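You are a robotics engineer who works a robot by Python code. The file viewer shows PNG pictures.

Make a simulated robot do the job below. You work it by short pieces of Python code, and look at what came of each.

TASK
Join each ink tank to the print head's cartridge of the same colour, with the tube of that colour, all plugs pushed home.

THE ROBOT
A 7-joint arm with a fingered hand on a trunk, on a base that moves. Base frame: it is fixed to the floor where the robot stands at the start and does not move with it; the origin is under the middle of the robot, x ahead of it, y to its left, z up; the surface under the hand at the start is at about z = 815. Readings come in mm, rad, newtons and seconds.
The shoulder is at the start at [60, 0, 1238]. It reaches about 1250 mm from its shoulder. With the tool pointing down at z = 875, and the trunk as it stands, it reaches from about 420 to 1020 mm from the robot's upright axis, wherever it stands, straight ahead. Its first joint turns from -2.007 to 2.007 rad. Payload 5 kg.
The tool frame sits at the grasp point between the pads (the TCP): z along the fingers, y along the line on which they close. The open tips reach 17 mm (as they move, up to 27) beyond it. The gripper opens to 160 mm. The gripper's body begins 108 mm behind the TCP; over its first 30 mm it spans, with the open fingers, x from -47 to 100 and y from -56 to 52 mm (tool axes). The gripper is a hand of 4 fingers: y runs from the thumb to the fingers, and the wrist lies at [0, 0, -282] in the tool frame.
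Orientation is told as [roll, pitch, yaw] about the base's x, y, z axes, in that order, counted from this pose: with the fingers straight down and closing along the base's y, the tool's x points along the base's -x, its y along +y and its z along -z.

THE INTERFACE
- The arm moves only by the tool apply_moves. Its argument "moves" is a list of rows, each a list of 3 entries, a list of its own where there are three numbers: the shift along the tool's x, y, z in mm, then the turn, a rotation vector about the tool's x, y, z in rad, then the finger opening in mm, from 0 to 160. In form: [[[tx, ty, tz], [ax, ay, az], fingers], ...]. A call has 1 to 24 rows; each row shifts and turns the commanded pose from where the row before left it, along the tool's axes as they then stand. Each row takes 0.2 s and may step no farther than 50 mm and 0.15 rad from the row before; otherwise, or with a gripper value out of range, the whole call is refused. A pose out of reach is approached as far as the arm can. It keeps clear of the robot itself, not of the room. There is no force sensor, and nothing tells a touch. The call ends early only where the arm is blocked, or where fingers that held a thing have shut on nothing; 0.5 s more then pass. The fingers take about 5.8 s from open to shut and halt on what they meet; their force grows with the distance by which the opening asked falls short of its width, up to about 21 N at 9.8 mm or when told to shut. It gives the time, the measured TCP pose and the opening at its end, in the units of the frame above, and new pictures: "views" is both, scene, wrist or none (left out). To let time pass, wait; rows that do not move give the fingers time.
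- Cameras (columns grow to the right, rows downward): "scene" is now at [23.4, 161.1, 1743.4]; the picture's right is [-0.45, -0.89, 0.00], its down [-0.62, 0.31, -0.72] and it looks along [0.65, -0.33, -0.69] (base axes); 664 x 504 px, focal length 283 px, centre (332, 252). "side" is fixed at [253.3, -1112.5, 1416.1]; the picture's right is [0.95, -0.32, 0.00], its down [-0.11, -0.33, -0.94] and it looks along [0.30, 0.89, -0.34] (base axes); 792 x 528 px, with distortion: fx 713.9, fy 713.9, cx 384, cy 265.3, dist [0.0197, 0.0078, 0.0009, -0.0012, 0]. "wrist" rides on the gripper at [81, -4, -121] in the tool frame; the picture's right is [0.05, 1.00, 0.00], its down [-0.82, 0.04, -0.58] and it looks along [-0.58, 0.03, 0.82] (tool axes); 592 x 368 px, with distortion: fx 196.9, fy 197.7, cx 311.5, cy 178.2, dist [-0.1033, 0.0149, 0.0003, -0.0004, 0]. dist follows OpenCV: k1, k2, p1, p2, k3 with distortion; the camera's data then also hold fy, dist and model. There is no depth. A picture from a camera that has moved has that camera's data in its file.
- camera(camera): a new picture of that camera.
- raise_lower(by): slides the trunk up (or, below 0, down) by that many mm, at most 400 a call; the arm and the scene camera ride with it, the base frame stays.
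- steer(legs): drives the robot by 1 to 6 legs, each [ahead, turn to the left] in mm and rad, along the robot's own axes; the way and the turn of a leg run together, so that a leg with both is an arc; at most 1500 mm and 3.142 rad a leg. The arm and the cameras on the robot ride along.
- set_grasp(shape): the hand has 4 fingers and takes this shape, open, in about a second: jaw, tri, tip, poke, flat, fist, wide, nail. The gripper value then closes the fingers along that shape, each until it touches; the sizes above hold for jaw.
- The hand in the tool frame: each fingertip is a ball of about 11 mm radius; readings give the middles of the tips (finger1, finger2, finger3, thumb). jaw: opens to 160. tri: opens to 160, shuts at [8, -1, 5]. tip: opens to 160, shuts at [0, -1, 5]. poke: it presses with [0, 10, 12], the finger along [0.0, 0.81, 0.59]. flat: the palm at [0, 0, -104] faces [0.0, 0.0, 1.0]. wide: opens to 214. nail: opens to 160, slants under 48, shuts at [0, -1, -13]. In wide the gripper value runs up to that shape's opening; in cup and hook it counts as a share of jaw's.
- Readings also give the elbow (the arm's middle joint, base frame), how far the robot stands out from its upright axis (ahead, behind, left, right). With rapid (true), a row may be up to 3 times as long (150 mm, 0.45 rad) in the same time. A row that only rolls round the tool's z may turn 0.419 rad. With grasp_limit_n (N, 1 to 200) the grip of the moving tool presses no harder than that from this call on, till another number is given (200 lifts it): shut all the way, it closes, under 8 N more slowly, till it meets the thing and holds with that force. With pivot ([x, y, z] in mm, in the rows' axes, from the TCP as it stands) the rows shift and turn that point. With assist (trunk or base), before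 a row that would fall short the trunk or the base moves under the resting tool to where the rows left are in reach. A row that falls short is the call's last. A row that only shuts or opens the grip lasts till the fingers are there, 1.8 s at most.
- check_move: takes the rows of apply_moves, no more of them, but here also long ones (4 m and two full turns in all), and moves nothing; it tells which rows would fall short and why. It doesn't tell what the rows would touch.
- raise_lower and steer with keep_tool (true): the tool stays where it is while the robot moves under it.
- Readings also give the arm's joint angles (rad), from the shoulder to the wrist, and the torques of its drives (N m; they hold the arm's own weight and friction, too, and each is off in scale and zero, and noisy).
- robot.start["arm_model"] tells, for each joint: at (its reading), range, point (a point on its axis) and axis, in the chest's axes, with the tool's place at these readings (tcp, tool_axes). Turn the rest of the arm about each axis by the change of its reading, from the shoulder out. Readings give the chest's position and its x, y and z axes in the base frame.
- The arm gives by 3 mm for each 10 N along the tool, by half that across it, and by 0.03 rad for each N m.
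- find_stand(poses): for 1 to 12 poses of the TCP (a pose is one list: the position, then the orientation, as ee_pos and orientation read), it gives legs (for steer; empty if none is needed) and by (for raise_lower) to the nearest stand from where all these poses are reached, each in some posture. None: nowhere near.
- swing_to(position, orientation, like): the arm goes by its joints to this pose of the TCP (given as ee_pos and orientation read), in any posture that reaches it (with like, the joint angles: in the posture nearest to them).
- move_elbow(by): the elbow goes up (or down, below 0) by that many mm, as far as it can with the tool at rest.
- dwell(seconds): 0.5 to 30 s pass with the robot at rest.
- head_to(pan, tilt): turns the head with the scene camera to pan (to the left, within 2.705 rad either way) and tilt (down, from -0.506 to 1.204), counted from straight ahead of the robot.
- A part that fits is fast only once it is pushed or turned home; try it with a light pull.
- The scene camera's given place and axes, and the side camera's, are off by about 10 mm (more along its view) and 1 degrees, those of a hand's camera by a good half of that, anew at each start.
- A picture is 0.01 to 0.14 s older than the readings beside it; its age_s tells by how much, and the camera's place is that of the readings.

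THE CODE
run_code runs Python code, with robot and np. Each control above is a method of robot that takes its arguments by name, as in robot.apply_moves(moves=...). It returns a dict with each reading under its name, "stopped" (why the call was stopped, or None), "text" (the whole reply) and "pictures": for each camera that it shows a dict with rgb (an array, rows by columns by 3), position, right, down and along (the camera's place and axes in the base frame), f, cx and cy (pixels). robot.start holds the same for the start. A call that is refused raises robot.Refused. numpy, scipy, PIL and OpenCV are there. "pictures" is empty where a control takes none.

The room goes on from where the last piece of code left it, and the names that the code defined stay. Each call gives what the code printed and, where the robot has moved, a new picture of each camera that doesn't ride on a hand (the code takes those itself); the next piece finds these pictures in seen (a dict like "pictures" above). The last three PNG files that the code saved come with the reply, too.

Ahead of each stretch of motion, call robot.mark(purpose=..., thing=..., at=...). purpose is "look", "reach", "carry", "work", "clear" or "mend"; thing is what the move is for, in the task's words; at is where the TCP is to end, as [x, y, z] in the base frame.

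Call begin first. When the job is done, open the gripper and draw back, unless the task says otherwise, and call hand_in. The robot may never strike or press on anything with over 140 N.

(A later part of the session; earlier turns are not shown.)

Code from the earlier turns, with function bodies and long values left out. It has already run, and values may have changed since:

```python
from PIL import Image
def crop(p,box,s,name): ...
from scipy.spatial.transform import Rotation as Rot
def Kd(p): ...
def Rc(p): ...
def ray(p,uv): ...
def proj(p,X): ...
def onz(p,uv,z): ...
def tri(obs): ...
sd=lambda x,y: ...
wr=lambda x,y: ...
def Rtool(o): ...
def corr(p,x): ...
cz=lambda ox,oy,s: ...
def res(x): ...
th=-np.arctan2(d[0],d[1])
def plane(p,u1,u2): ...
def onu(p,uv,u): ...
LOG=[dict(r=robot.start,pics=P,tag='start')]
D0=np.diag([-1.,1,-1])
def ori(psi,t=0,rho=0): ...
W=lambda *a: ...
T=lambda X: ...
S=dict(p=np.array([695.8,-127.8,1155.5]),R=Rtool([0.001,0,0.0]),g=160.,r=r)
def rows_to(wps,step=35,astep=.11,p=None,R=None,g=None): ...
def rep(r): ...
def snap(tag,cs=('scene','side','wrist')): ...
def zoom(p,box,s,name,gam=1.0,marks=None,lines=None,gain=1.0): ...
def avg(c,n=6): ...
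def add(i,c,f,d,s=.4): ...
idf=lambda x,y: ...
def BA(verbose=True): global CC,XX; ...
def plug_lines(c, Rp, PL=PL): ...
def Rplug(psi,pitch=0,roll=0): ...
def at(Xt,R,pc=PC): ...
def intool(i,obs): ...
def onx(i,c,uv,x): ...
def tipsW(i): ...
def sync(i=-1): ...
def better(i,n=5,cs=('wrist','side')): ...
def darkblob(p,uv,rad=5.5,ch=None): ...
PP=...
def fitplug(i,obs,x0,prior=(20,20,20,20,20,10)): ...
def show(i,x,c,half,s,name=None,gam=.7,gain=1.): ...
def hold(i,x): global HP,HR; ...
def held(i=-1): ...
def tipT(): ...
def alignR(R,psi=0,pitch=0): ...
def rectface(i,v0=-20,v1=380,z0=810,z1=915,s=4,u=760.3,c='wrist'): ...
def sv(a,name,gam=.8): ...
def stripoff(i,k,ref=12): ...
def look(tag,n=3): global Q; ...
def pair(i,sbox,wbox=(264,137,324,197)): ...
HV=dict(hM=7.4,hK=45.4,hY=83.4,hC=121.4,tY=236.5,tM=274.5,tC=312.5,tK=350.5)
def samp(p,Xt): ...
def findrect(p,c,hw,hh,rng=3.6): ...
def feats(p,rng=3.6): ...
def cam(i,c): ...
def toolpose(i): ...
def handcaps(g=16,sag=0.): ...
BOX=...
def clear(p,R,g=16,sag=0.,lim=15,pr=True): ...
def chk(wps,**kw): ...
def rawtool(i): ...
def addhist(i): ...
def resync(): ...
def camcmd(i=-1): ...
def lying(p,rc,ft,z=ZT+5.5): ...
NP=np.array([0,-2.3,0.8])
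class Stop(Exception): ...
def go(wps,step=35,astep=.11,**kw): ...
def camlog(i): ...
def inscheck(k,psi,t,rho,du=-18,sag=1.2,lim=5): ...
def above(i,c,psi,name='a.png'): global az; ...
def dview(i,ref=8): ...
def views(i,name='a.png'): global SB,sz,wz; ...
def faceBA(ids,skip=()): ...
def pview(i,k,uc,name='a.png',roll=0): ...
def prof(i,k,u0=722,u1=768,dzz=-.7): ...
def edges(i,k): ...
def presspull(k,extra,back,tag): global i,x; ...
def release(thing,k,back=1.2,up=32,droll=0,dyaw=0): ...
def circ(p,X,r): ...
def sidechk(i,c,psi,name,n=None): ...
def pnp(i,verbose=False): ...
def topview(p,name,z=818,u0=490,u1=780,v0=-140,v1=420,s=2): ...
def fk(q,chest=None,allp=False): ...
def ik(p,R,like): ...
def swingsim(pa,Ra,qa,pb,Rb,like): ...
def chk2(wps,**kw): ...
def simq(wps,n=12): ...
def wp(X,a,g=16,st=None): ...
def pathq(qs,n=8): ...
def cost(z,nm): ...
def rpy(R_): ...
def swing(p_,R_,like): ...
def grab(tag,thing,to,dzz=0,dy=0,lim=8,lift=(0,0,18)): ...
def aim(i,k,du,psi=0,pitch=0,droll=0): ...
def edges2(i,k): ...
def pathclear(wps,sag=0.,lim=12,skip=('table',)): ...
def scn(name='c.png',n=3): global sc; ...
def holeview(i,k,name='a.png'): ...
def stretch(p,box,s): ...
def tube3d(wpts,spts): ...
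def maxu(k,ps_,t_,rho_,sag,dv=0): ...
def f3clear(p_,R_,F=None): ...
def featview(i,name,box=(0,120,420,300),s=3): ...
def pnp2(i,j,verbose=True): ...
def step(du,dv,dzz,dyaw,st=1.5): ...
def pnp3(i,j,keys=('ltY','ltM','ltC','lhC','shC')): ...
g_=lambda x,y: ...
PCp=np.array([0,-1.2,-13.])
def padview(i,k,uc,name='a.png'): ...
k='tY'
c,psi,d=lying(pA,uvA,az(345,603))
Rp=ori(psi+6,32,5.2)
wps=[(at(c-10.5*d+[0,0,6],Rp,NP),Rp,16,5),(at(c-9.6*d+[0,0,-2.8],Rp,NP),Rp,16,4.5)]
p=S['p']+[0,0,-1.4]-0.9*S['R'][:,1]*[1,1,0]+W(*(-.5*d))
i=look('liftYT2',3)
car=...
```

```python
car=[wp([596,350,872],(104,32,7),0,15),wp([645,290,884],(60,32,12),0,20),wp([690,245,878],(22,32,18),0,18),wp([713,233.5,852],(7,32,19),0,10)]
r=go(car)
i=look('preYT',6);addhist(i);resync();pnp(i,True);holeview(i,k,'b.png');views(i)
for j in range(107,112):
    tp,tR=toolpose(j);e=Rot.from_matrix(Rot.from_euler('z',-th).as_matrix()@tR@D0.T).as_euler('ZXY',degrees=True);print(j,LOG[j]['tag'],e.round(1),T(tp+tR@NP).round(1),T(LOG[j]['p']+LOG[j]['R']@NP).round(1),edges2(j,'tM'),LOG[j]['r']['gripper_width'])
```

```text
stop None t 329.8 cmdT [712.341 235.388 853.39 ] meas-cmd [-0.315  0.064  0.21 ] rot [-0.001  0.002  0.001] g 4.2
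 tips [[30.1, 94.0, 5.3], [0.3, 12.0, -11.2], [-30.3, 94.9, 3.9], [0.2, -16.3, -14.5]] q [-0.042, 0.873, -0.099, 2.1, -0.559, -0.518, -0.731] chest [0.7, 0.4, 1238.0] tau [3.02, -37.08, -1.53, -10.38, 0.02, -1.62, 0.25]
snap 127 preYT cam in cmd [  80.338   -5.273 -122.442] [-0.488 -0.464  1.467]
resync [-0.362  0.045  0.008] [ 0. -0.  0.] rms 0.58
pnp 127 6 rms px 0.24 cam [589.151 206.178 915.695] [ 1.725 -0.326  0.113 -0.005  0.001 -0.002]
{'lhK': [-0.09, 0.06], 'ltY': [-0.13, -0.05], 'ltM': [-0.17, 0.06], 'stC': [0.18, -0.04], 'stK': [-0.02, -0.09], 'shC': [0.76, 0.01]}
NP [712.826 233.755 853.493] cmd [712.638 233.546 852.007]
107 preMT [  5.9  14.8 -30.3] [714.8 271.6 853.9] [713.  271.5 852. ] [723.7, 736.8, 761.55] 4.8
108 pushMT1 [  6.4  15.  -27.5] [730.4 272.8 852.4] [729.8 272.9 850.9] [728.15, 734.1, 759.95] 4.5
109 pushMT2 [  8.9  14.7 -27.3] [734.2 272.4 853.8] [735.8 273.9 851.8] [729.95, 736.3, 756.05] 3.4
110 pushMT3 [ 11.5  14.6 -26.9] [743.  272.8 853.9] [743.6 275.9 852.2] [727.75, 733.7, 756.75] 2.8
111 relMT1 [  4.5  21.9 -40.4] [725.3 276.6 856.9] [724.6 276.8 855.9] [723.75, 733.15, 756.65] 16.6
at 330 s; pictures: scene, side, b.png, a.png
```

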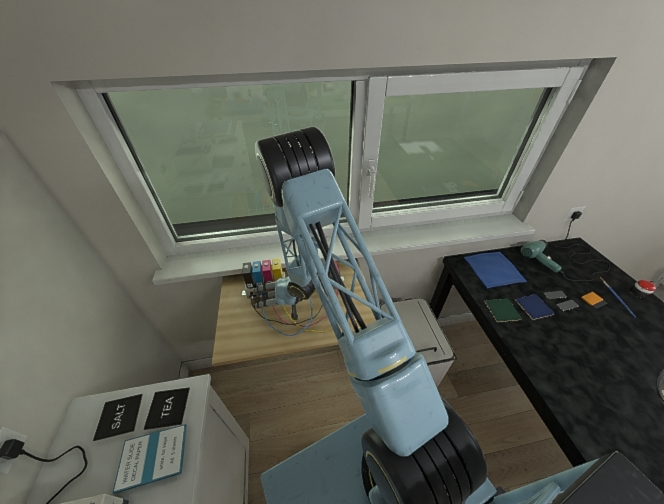

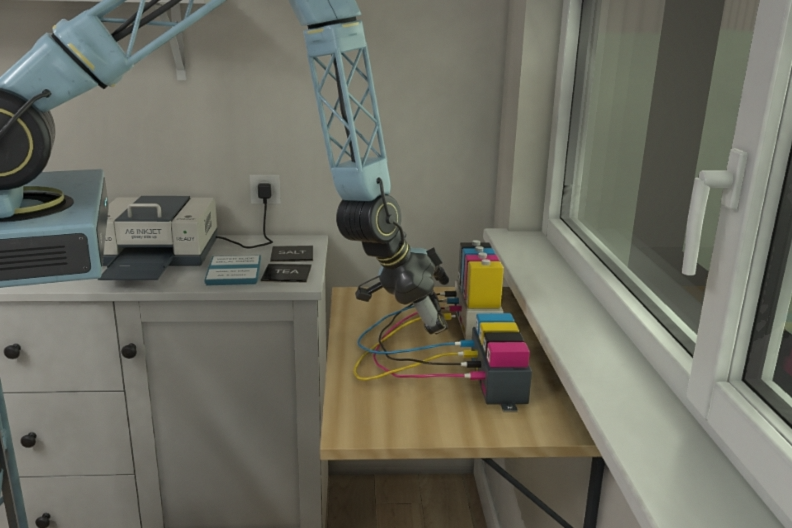

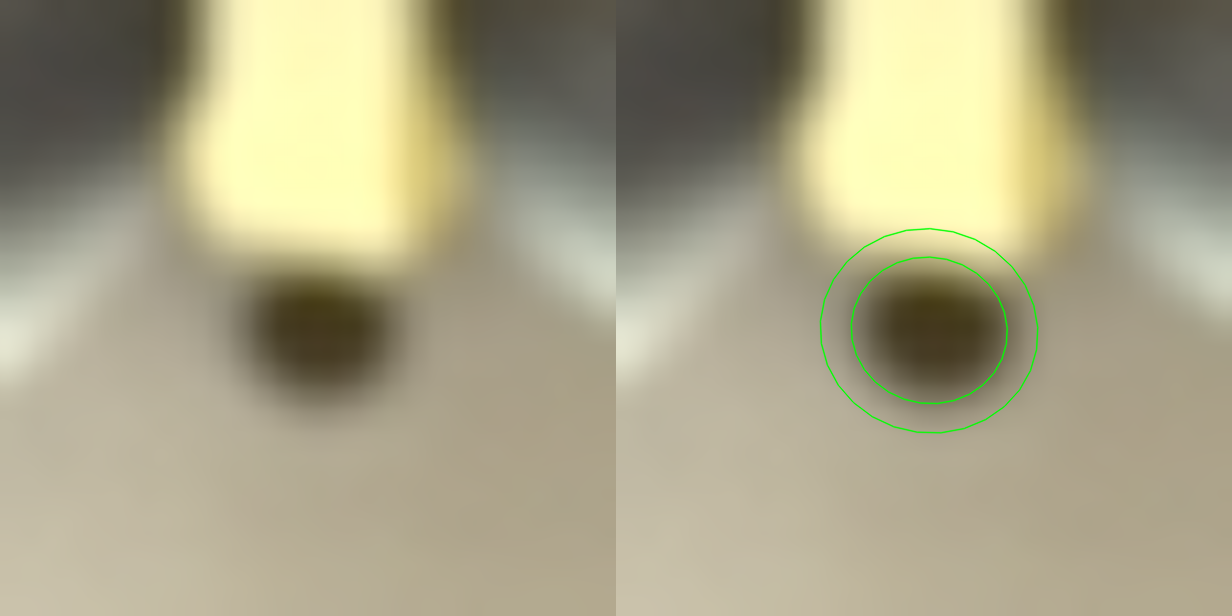

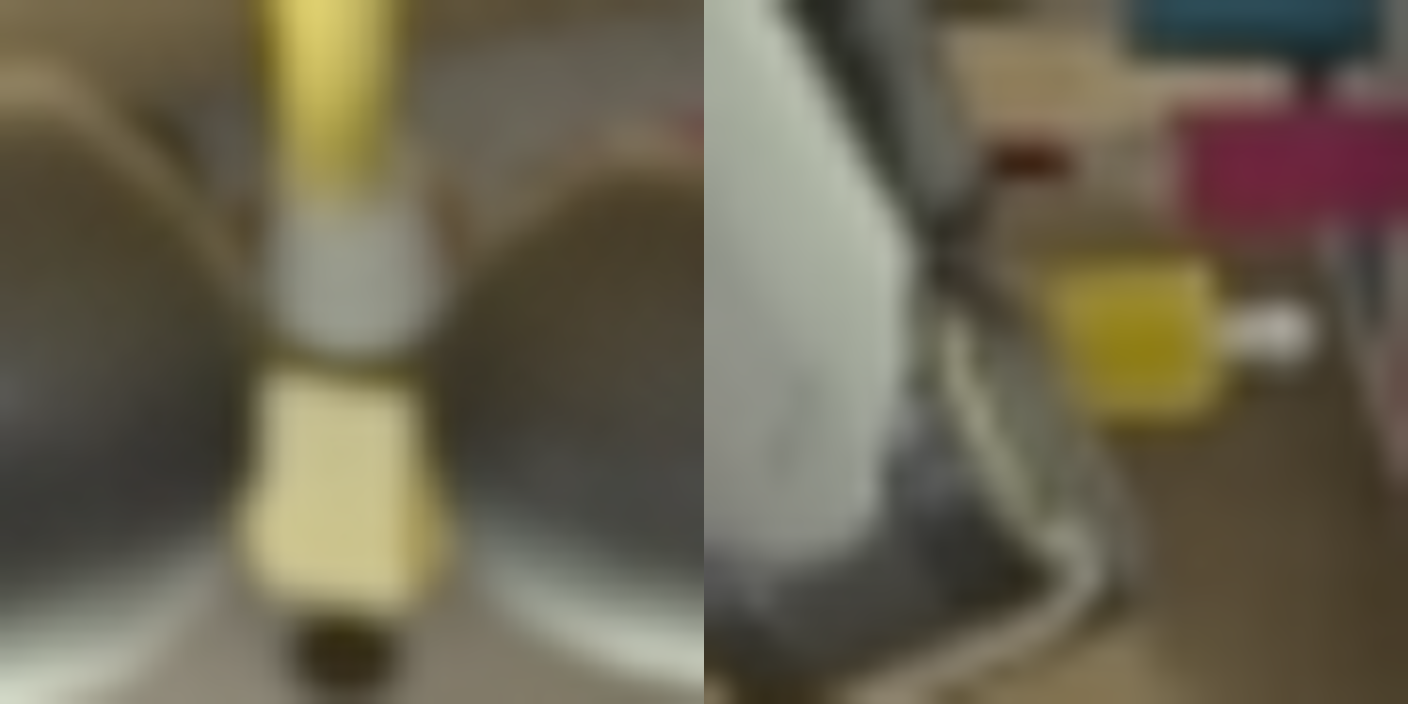

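```python
print(PP)
obs=[('wrist','rtop',wz(343,375),.25),('wrist','rc',wz(350,262),[.4,1.]),('wrist','ftop',wz(337,611),.25),('wrist','col',wz(338,162),[.4,1.]),('side','fc',np.array(sz(1219,339))-[0,.3],.3),('side','tip',np.array(sz(1315,330))-[0,.3],.3)]
x=fitplug(i,obs,[723,235,855,6,1,14]);hold(i,x)
Image.fromarray(np.hstack([show(i,x,'wrist',22,16,gain=1.6),show(i,x,'side',16,22,gain=1.3)])).save('a.png')
tp,tR=toolpose(i);print(f3clear(tp,tR))
for ps_,pt_ in ((4,0),(4,3),(6,0),(6,3),(8,0),(8,3),(10,3)):
    o=[]
    for du in (3,4,5,6):
        p1,Ri=aim(i,k,du,ps_,pt_,0);Rt=Ri@S['R'].T@tR;pt=p1-S['p']+tp
        o.append([f3clear(pt,Rt,F)[1][0] for F in ([-30,94.5,4.3],[-30,105,-1],[-30,112,-5])])
    print(ps_,pt_,Rot.from_matrix(Rot.from_euler('z',-th).as_matrix()@Rt@D0.T).as_euler('ZXY',degrees=True).round(1),o)
```

```text
{'rc': (-12, 0, 0), 'rtop': (-12, 0, 5.542400000000001), 'ftop': (12, 0, 5.542400000000001), 'fc': (12, 0, 0), 'tip': (21.0, 0, 0), 'col': (-21, 0, 0), 'rL': (-12, 6.4, 0), 'rR': (-12, -6.4, 0), 'rBL': (-12, 3.2, -5.542400000000001), 'rBR': (-12, -3.2, -5.542400000000001), 'fTR': (12, -3.2, 5.542400000000001), 'fTL': (12, 3.2, 5.542400000000001), 'c': (0, 0, 0)}
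plug [722.805 233.261 856.292   3.091   3.701  14.986] tip [743.73  234.391 857.647] res [-0.1  0.2 -1.3  0.1  0.1 -0.3  1.  -0.6 -0.4 -0.3  0.6 -0.3]
wrist (np.int64(271), np.int64(151), np.int64(315), np.int64(195)) 16
side (np.int64(429), np.int64(300), np.int64(461), np.int64(332)) 22
(array([729. , 324.1, 897.6]), [23.8, 26.0])
4 0 [  6.8  19.  -28.2] [[3.1, 6.6, 9.1], [2.1, 5.6, 8.1], [1.1, 4.6, 7.1], [0.1, 3.6, 6.1]]
4 3 [  7.8  18.8 -31.4] [[5.2, 9.1, 11.9], [4.2, 8.1, 10.9], [3.2, 7.1, 9.9], [2.2, 6.1, 8.9]]
6 0 [  8.8  19.  -28.2] [[6.3, 10.0, 12.7], [5.3, 9.0, 11.7], [4.3, 8.0, 10.7], [3.3, 7.0, 9.7]]
6 3 [  9.8  18.7 -31.4] [[8.3, 12.5, 15.5], [7.3, 11.5, 14.5], [6.3, 10.5, 13.5], [5.3, 9.5, 12.5]]
8 0 [ 10.8  18.9 -28.2] [[9.4, 13.4, 16.3], [8.4, 12.4, 15.3], [7.4, 11.4, 14.3], [6.4, 10.4, 13.3]]
8 3 [ 11.8  18.6 -31.3] [[11.4, 15.8, 19.0], [10.4, 14.8, 18.0], [9.4, 13.8, 17.0], [8.4, 12.8, 16.0]]
10 3 [ 13.8  18.5 -31.3] [[14.5, 19.2, 22.5], [13.5, 18.2, 21.5], [12.5, 17.2, 20.5], [11.5, 16.2, 19.5]]
at 330 s; pictures: a.png
```

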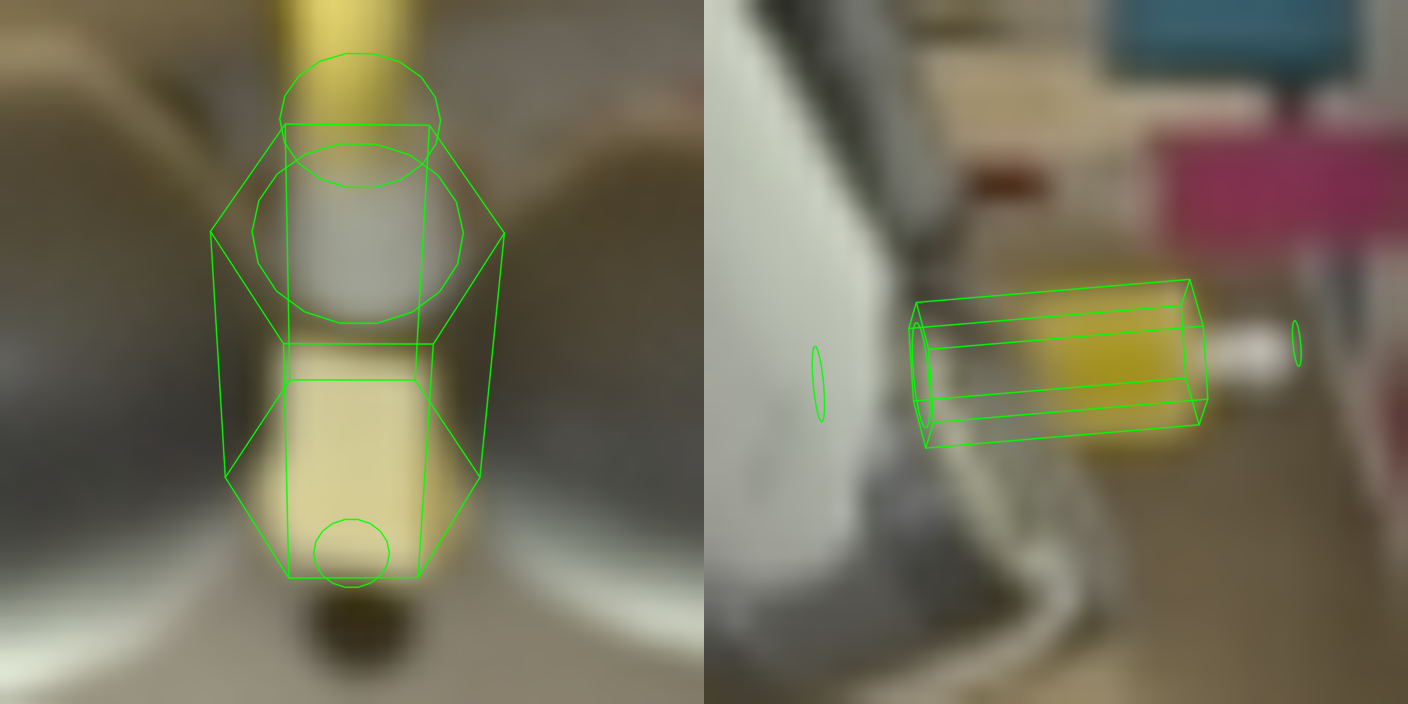

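```python
p1,Ri=aim(i,k,-4,4.3,2.5,0);p1=p1+W(0,.3,0)
wps=[(p1,Ri,0,4),(p1+W(7.8,0,0),Ri,0,2)]
print(pathclear(wps,1.45,8))
robot.mark(purpose='work',thing='yellow plug into ink tank Y',at=list(p1+W(13,0,0)))
r=go(wps,grasp_limit_n=8)
i=look('pushYT1',8);pnp2(i,127);xh=held(i);print(xh,edges2(i,k));tp,tR=toolpose(i);print(f3clear(tp,tR),T(tp+tR@NP),T(S['p']+S['R']@NP))
Image.fromarray(np.hstack([show(i,xh,'wrist',22,16,gain=1.6),show(i,xh,'side',16,22,gain=1.3)])).save('b.png');views(i)
```

```text
[724. 237. 852.] {'atC:f10': 3.7}
[732. 237. 852.] {'tanks:f30': 3.1, 'atC:f10': 3.3, 'pM:f20': 6.1, 'hold:f30': 6.1, 'pM:f21': 8.0}
3.1
stop None t 331.9 cmdT [732.279 237.17  852.157] meas-cmd [-0.101 -1.935  0.343] rot [ 0.001 -0.001 -0.002] g 4.4
 tips [[30.3, 105.7, -1.0], [0.3, 12.0, -11.2], [-30.5, 105.9, -0.6], [0.2, -16.3, -14.5]] q [0.01, 0.883, -0.058, 2.042, -0.644, -0.459, -0.693] chest [0.7, 0.4, 1238.0] tau [3.55, -39.14, -0.44, -12.77, 0.17, -1.73, 0.3]
snap 128 pushYT1 cam in cmd [  81.601   -6.028 -121.879] [-0.495 -0.467  1.466]
pnp2 128 4 rms 0.06
{'lhY': [-0.01, -0.03], 'ltY': [-0.01, 0.05], 'stM': [0.08, 0.08], 'stK': [-0.06, -0.11]}
[742.296 233.873 854.65    4.229   2.486  15.055] [730.25, 732.05, 764.0]
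(array([744.2, 333.6, 903.2]), [8.6, 18.6]) [732.252 234.166 852.064] [732.948 235.294 850.757]
wrist (np.int64(271), np.int64(151), np.int64(315), np.int64(195)) 16
side (np.int64(439), np.int64(301), np.int64(471), np.int64(333)) 22
NP [732.252 234.166 852.064] cmd [732.948 235.294 850.757]
at 332 s; pictures: scene, side, b.png, a.png
```

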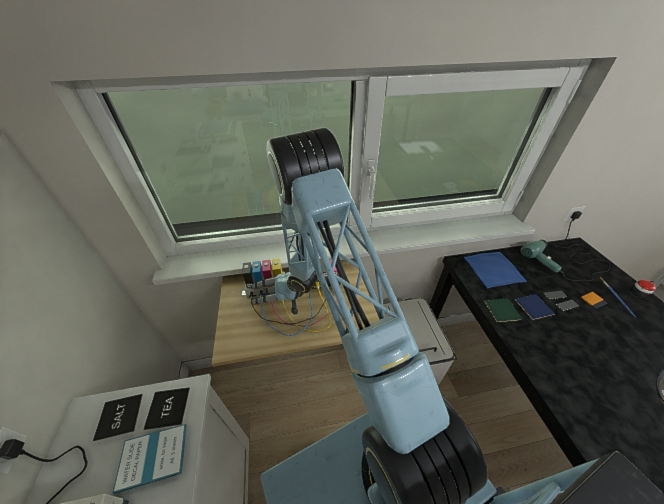

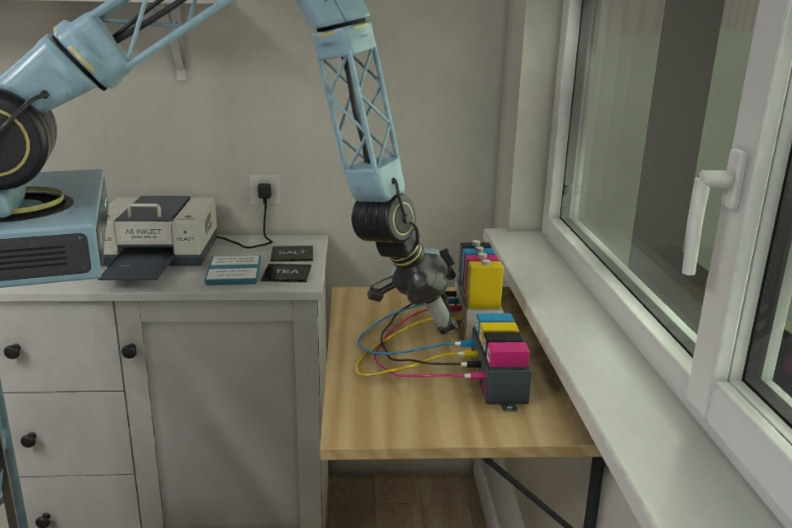

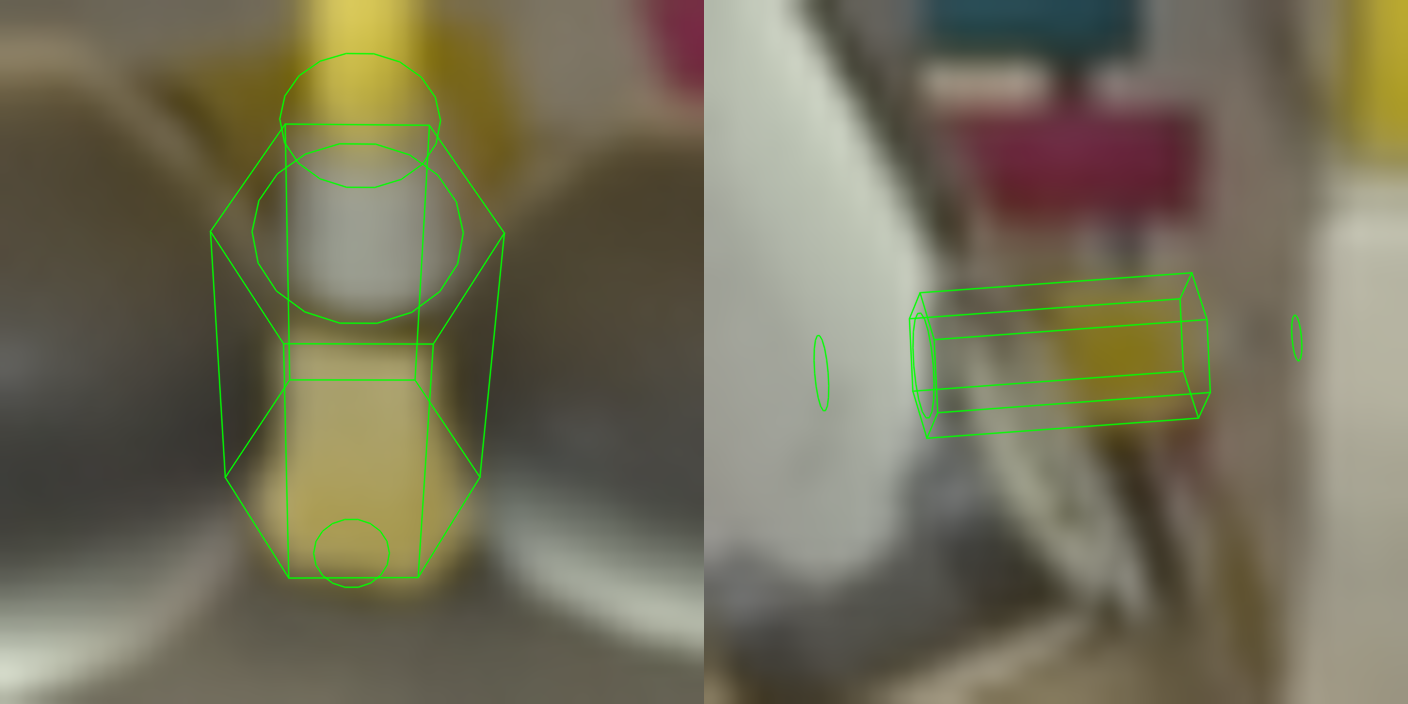

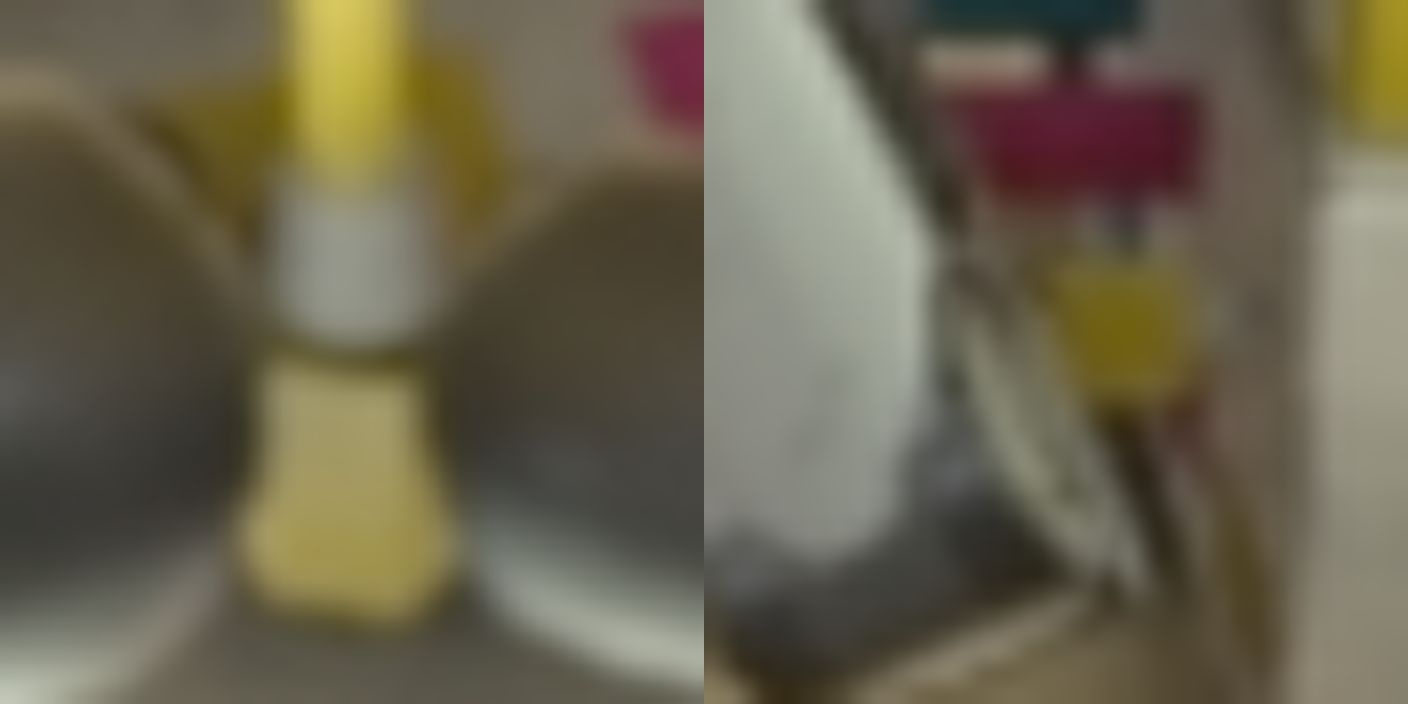

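```python
def yedge(i,v,z,lo=722,hi=766,pr=False):
    p=cam(i,'side');us=np.arange(lo,hi,.05);X=np.zeros((7,len(us),3));X[...,0]=us;X[...,1]=v-4;X[...,2]=z+1.7+np.linspace(-2.5,2.5,7)[:,None]
    c_=samp(p,X).mean(0);g=(c_[:,0]+c_[:,1])/2-c_[:,2];j=g.argmax();bg=g[min(j+220,len(g)-1):min(j+280,len(g))].mean();h=(g[j]+bg)/2
    e=us[j+np.argmax(g[j:]<h)]
    if pr: print(np.c_[us,c_,g][::20].round(0))
    return round(float(e),2)
print(yedge(127,233.9,857.1,715,760),'(fit 734.75)',yedge(128,235.3,855.3,735,775))
obs=[('wrist','rtop',wz(343,368),.25),('wrist','rc',wz(351,255),[.4,1.]),('wrist','ftop',wz(346,622),.25),('wrist','col',wz(345,140),[.4,1.]),('side','fc',np.array(sz(1192,331))-[0,.3],.3)]
x=fitplug(i,obs,xh)
tp,tR=toolpose(i);print(T(tp+tR@NP))
pnp3(i,127,('ltM','ltC','lhC','shC','stM'));tp,tR=toolpose(i);print(T(tp+tR@NP));x=fitplug(i,obs,xh)
Image.fromarray(zoom(LOG[i]['pics']['wrist'],(100,40,460,300),4,None,.5,gain=1.3)).save('b.png')
```

```text
734.0 (fit 734.75) 752.95
plug [742.297 234.162 854.912   4.347   4.802  16.44 ] tip [763.163 235.748 856.67 ] res [ 0.2  0.  -0.7  0.3 -0.3 -0.5  0.2 -0.   0.4 -1.5]
[732.252 234.166 852.064]
pnp3 {'ltM': 0.741, 'ltC': 0.505, 'lhC': 0.879, 'shC': 0.609, 'stM': 0.334}
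[741.268 236.188 850.197]
plug [742.755 234.196 856.544   7.778   3.943  14.914] tip [763.513 237.032 857.988] res [ 0.7  0.4 -1.1 -0.3 -0.8 -1.4  0.  -0.7  1.  -4.4]
at 332 s; pictures: b.png
```

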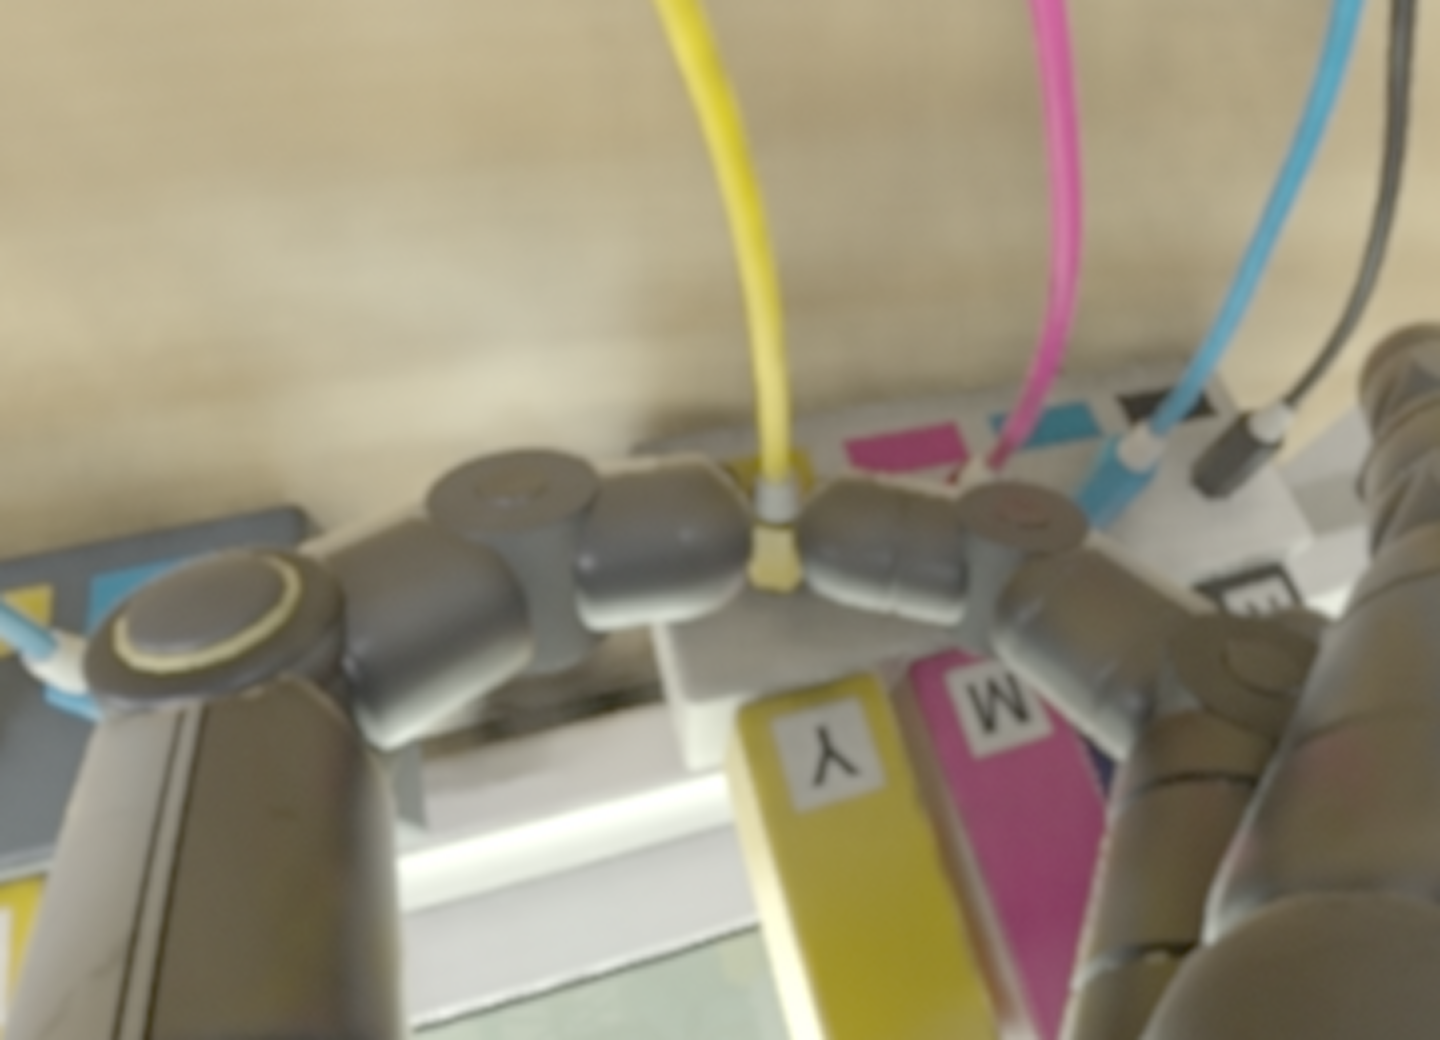

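```python
pnp2(128,127,False);x=fitplug(128,obs,xh);hold(128,x)
r=go([step(4.5,.7,.8,0)],grasp_limit_n=12)
i=look('pushYT2',8);pnp2(i,128);xh=held(i);print(xh,'front',yedge(i,235.6,855.5,735,778)+.75);tp,tR=toolpose(i);print(f3clear(tp,tR),T(tp+tR@NP),T(S['p']+S['R']@NP))
Image.fromarray(np.hstack([show(i,xh,'wrist',22,16,gain=1.6),show(i,xh,'side',16,22,gain=1.3)])).save('b.png');views(i)
```

```text
pnp2 128 4 rms 0.06
plug [742.297 234.162 854.912   4.347   4.802  16.44 ] tip [763.163 235.748 856.67 ] res [ 0.2  0.  -0.7  0.3 -0.3 -0.5  0.2 -0.   0.4 -1.5]
stop None t 333.1 cmdT [736.779 237.87  852.957] meas-cmd [-2.917 -0.9   -0.257] rot [ 0.001 -0.001 -0.002] g 3.3
 tips [[29.6, 95.8, 4.2], [0.3, 12.0, -11.2], [-30.5, 95.0, 3.6], [0.2, -16.3, -14.5]] q [0.016, 0.883, -0.052, 2.033, -0.651, -0.449, -0.686] chest [-0.3, -1.0, 1237.5] tau [2.6, -42.08, -0.07, -16.31, 0.56, -2.4, 0.17]
snap 129 pushYT2 cam in cmd [  83.262   -5.491 -121.913] [-0.494 -0.469  1.469]
pnp2 129 5 rms 0.06
{'lhY': [-0.02, 0.0], 'ltY': [-0.02, 0.04], 'stM': [0.09, 0.09], 'shY': [0.02, -0.03], 'stK': [-0.07, -0.13]}
[745.469 234.868 856.141   4.333   4.82   16.47 ] front 756.0
(array([750.7, 325.5, 897.5]), [2.1, 10.3]) [735.425 234.876 853.29 ] [737.448 235.994 851.557]
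wrist (np.int64(271), np.int64(151), np.int64(315), np.int64(195)) 16
side (np.int64(440), np.int64(300), np.int64(472), np.int64(332)) 22
NP [735.425 234.876 853.29 ] cmd [737.448 235.994 851.557]
at 333 s; pictures: scene, side, b.png, a.png
```

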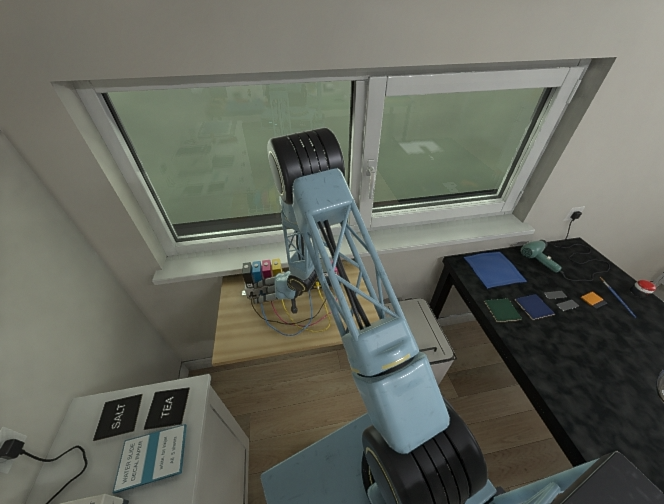

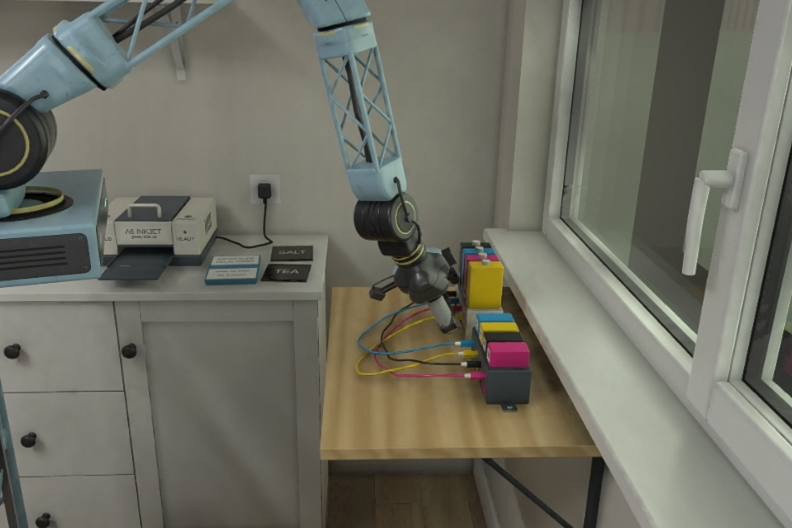

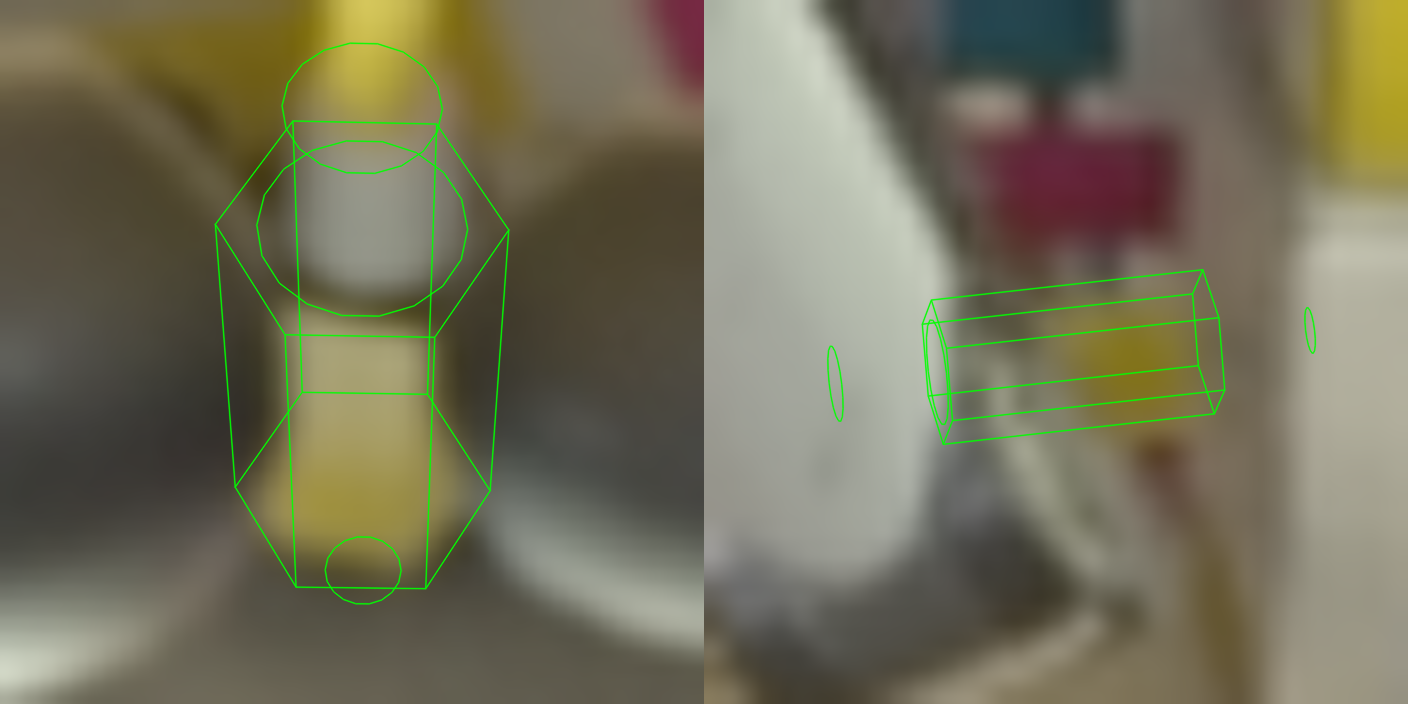

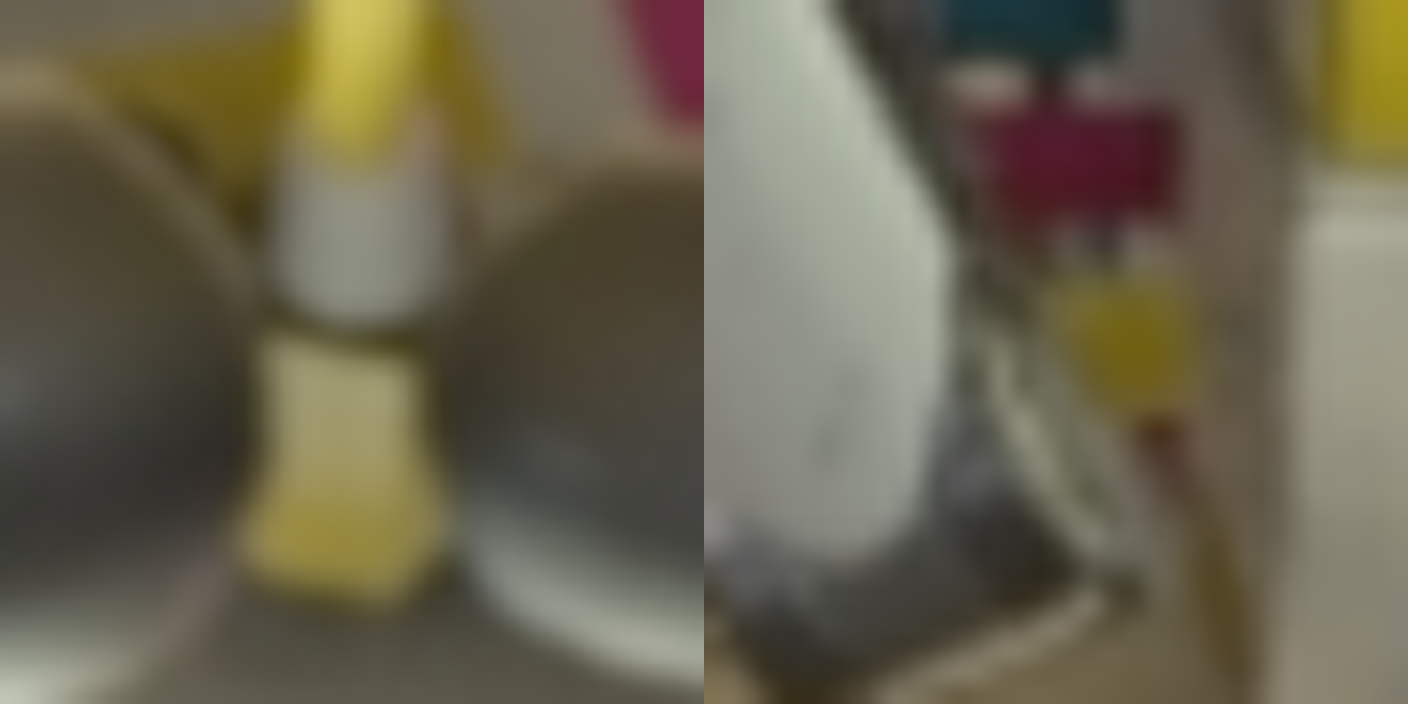

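```python
for j in range(110,118):
    tp,tR=toolpose(j);e=Rot.from_matrix(Rot.from_euler('z',-th).as_matrix()@tR@D0.T).as_euler('ZXY',degrees=True);print(j,LOG[j]['tag'],e.round(1),T(tp+tR@PCp).round(1),T(LOG[j]['p']+LOG[j]['R']@PCp).round(1),LOG[j]['r']['gripper_width'])
tp,tR=toolpose(i);print('now',T(tp+tR@PCp),T(S['p']+S['R']@PCp))
obs=[('wrist','rtop',wz(343,347),.25),('wrist','rc',wz(358,232),[.4,1.]),('wrist','ftop',wz(338,602),.25),('wrist','col',wz(362,112),[.4,1.]),('side','fc',np.array(sz(1197,346))-[0,.3],.3)]
x=fitplug(i,obs,xh+[0,0,0,0,0,6]);print('collar rear',T(W(x[:3])+Rplug(*x[3:])@[-21,0,0]))
BOX['atM']=([690,266,845],[727,277.5,858])
BOX['pY']=([732,229,849.5],[756,241,862])
Ra=ori(6,36,21);Rb=ori(3.5,44,25)
wps=[(S['p']+W(-1.4,0,0),None,14,.35),(at([722,234.5,859.5],Ra,PCp),Ra,14,3),(at([719,235.6,854.2],Rb,PCp),Rb,14,3)]
pathclear(wps+[(at([731,236.5,855.5],Rb,PCp),Rb,4)],0,10);print(chk2(wps))
```

```text
110 pushMT3 [ 11.5  14.6 -26.9] [737.3 269.6 866.1] [737.9 272.5 864.3] 2.8
111 relMT1 [  4.5  21.9 -40.4] [716.6 273.  867.1] [716.  273.3 866.1] 16.6
112 padMT0 [  2.6  24.9 -44.5] [715.6 272.1 853.9] [714.4 272.4 852.5] 4.7
113 padMT1 [  2.6  24.8 -44.6] [725.2 274.1 854.8] [725.9 273.8 853.6] 5.6
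114 pp1 [  2.6  24.8 -44.8] [725.2 274.1 854.8] [725.9 273.8 853.6] 5.6
115 pp2 [  2.6  24.8 -44.4] [729.5 274.7 856.3] [732.9 274.2 854.6] 4.4
116 pp3 [  2.7  24.8 -44.5] [730.7 274.7 855.1] [735.4 274.  853.7] 5.3
117 pp4 [  1.5  24.5 -44.9] [727.1 274.7 856. ] [727.4 274.1 853.9] 2.5
now [728.803 231.109 864.849] [730.844 232.235 863.129]
plug [744.761 235.18  855.48    3.371   4.269  20.599] tip [765.667 236.411 857.043] res [ 0.4 -0.1 -0.3  0.4 -0.4 -0.6 -0.2  0.4  0.5 -1.8]
collar rear [723.856 233.948 853.916]
[735. 238. 853.] {'pY:f20': 1.0, 'pY:th0': 2.4, 'pM:f20': 4.1, 'atM:f20': 6.7, 'pM:f21': 8.8}
[729. 240. 850.] {'pY:f20': 1.6, 'pY:th0': 2.0, 'atM:f20': 3.3, 'pM:f20': 3.5, 'pM:f21': 9.1}
[728. 241. 846.] {'atM:f20': -0.2, 'pY:th0': 2.9, 'pM:f20': 3.1, 'pY:f20': 5.8, 'atM:f21': 6.9, 'pM:f21': 8.7}
[740. 242. 848.] {'pY:th0': -6.9, 'pY:f20': -2.3, 'pM:f20': -1.1, 'atM:f20': 0.8, 'pM:f21': 1.9, 'atM:f21': 4.8, 'tanks:f30': 7.7}
every row is in reach
at 333 s; pictures: scene, side
```

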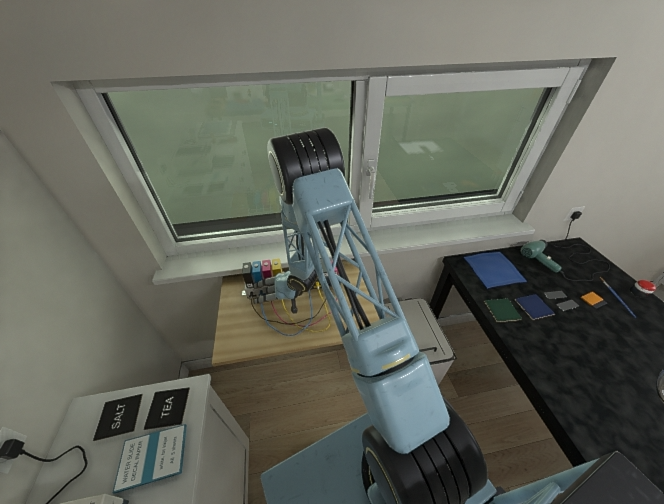

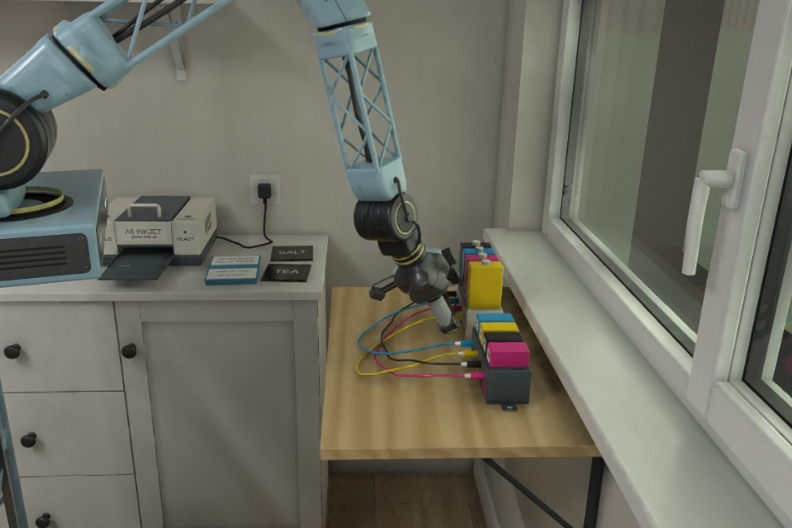

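```python
Ra=ori(6,37,22);Rb=ori(3.2,44,25.5)
wps=[(S['p']+W(-1.4,0,0),None,14,.35),(at([720,233.6,859],Ra,PCp),Ra,14,3.3),(at([716.5,234.5,852.8],Rb,PCp),Rb,14,2.6)]
robot.mark(purpose='reach',thing='yellow plug in ink tank Y (pads behind its shoulder)',at=list(wps[-1][0]))
r=go(wps,astep=.06)
i=look('padYT0',8);pnp2(i,129);tp,tR=toolpose(i);print(T(tp+tR@PCp),T(S['p']+S['R']@PCp),edges2(i,k),'front',yedge(i,236,855.3,735,778)+.75);padview(i,k,744.3)
```

```text
stop None t 336.4 cmdT [725.231 240.105 844.876] meas-cmd [ 0.849 -0.698 -0.376] rot [-0.003 -0.002 -0.005] g 14.2
 tips [[29.5, 124.7, -14.4], [-0.1, 16.9, -11.8], [-29.2, 121.7, -11.3], [0.2, -19.5, -14.6]] q [-0.113, 0.97, -0.147, 2.145, -0.262, -0.859, -0.808] chest [0.0, 1.5, 1238.5] tau [3.11, -36.22, -1.69, -7.43, 0.29, -1.72, 0.46]
snap 130 padYT0 cam in cmd [  81.865   -5.048 -120.637] [-0.491 -0.474  1.465]
pnp2 130 6 rms 0.15
{'ltY': [-0.08, 0.03], 'stM': [0.03, -0.06], 'ltK': [-0.02, 0.03], 'shM': [-0.12, 0.28], 'shK': [0.28, -0.31], 'stC': [0.01, 0.0]}
[717.585 234.472 854.563] [716.5 234.5 852.8] [723.05, 732.55, 764.0] front 753.6
side (np.int64(440), np.int64(300), np.int64(472), np.int64(332)) 22
at 336 s; pictures: scene, side, a.png
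```

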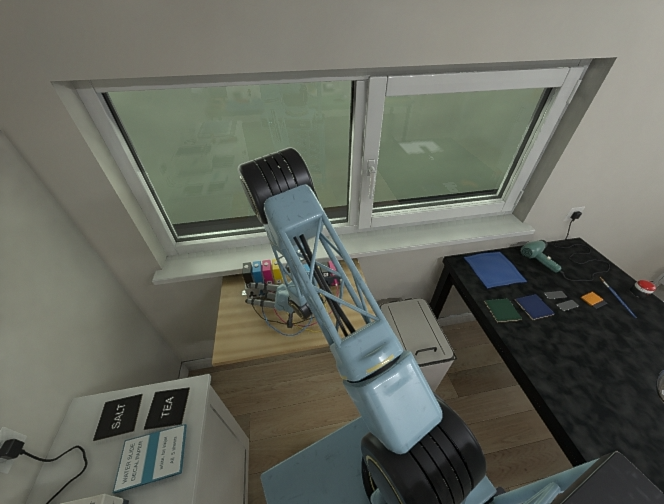

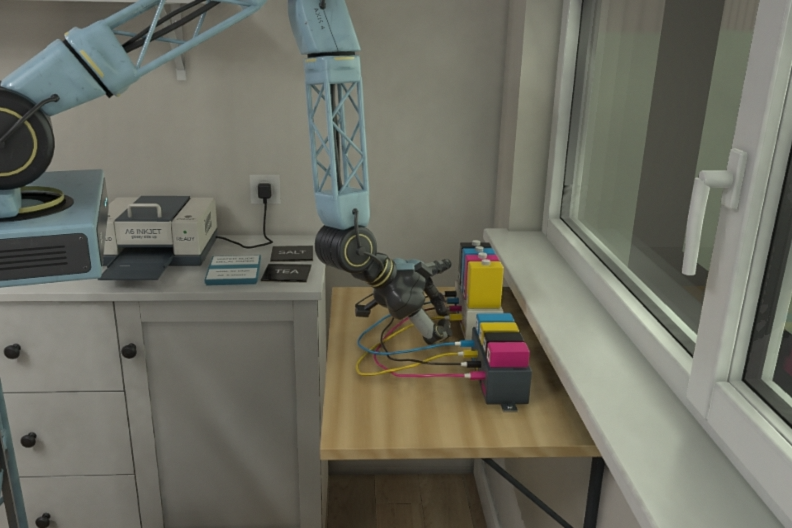

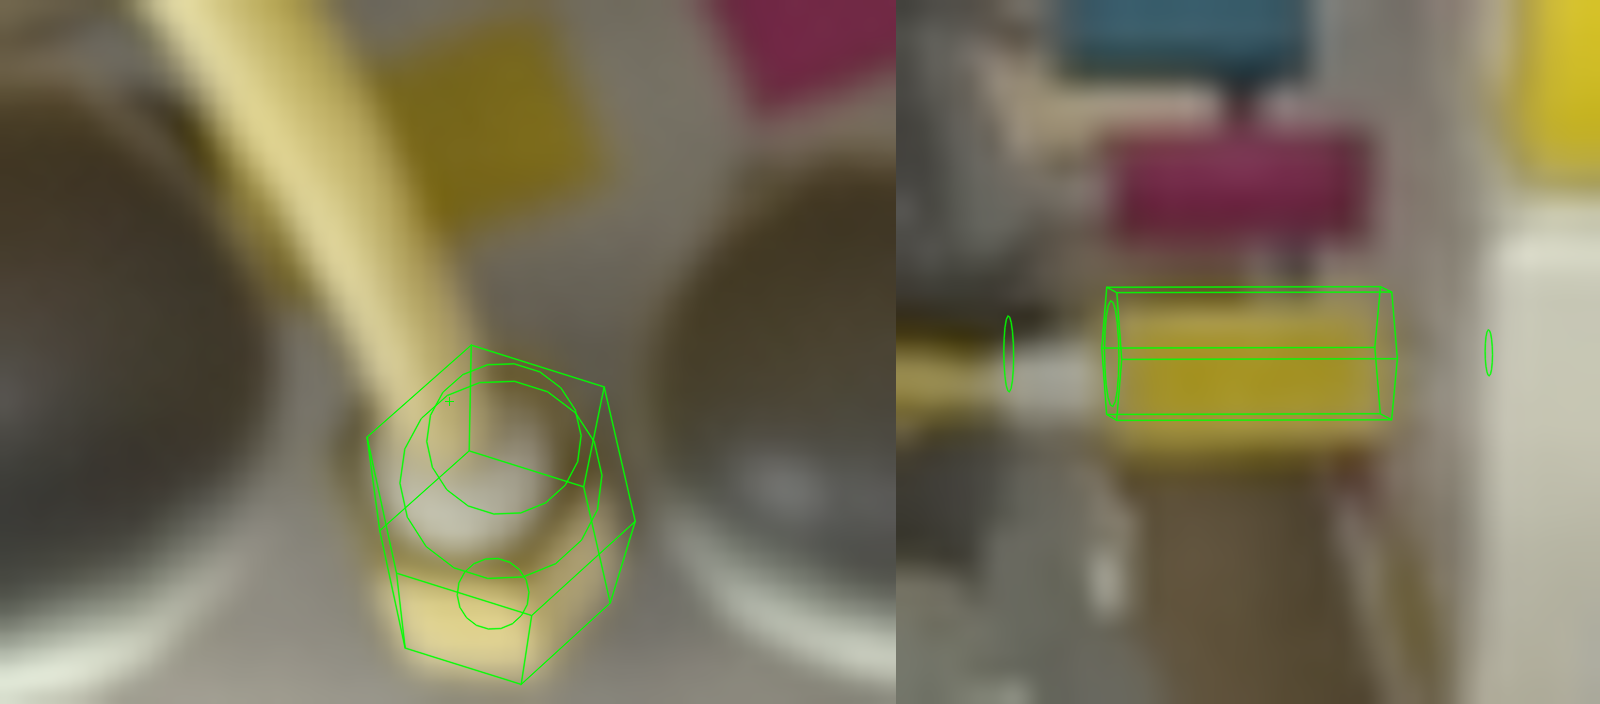

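```python
wps=[(S['p'],None,4),(at([725.5,235.7,853.4],Rb,PCp),Rb,4,2.3),(at([732.5,236.3,854.0],Rb,PCp),Rb,4,1.8)]
robot.mark(purpose='work',thing='yellow plug into ink tank Y',at=list(wps[-1][0]))
r=go(wps,grasp_limit_n=200)
i=look('padYT1',8);pnp2(i,130);tp,tR=toolpose(i);print(T(tp+tR@PCp),T(S['p']+S['R']@PCp),f3clear(tp,tR),edges2(i,k),'front',yedge(i,236,855.3,735,778)+.75);padview(i,k,748.3)
```

```text
stop None t 339.1 cmdT [741.231 241.905 846.076] meas-cmd [-3.289 -0.321 -0.376] rot [-0.006 -0.002 -0.009] g 4.5
 tips [[30.2, 125.2, -15.2], [-0.4, 12.8, -12.0], [-29.5, 123.6, -14.8], [0.3, -14.8, -13.5]] q [-0.108, 0.972, -0.147, 2.117, -0.271, -0.834, -0.801] chest [-0.2, 1.0, 1238.5] tau [5.12, -41.63, -3.63, -12.88, 0.87, -2.51, 0.27]
snap 131 padYT1 cam in cmd [  82.697   -4.647 -123.484] [-0.488 -0.473  1.465]
pnp2 131 6 rms 0.1
{'shY': [0.01, 0.02], 'ltY': [-0.14, 0.04], 'stM': [-0.05, 0.03], 'ltM': [0.24, -0.16], 'ltK': [-0.08, 0.08], 'stK': [0.07, -0.03]}
[729.414 235.65  855.446] [732.5 236.3 854. ] (array([744. , 340.3, 928.1]), [8.8, 41.2]) [731.0, 732.05, 763.9] front 759.05
side (np.int64(442), np.int64(300), np.int64(474), np.int64(332)) 22
at 339 s; pictures: scene, side, a.png
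```

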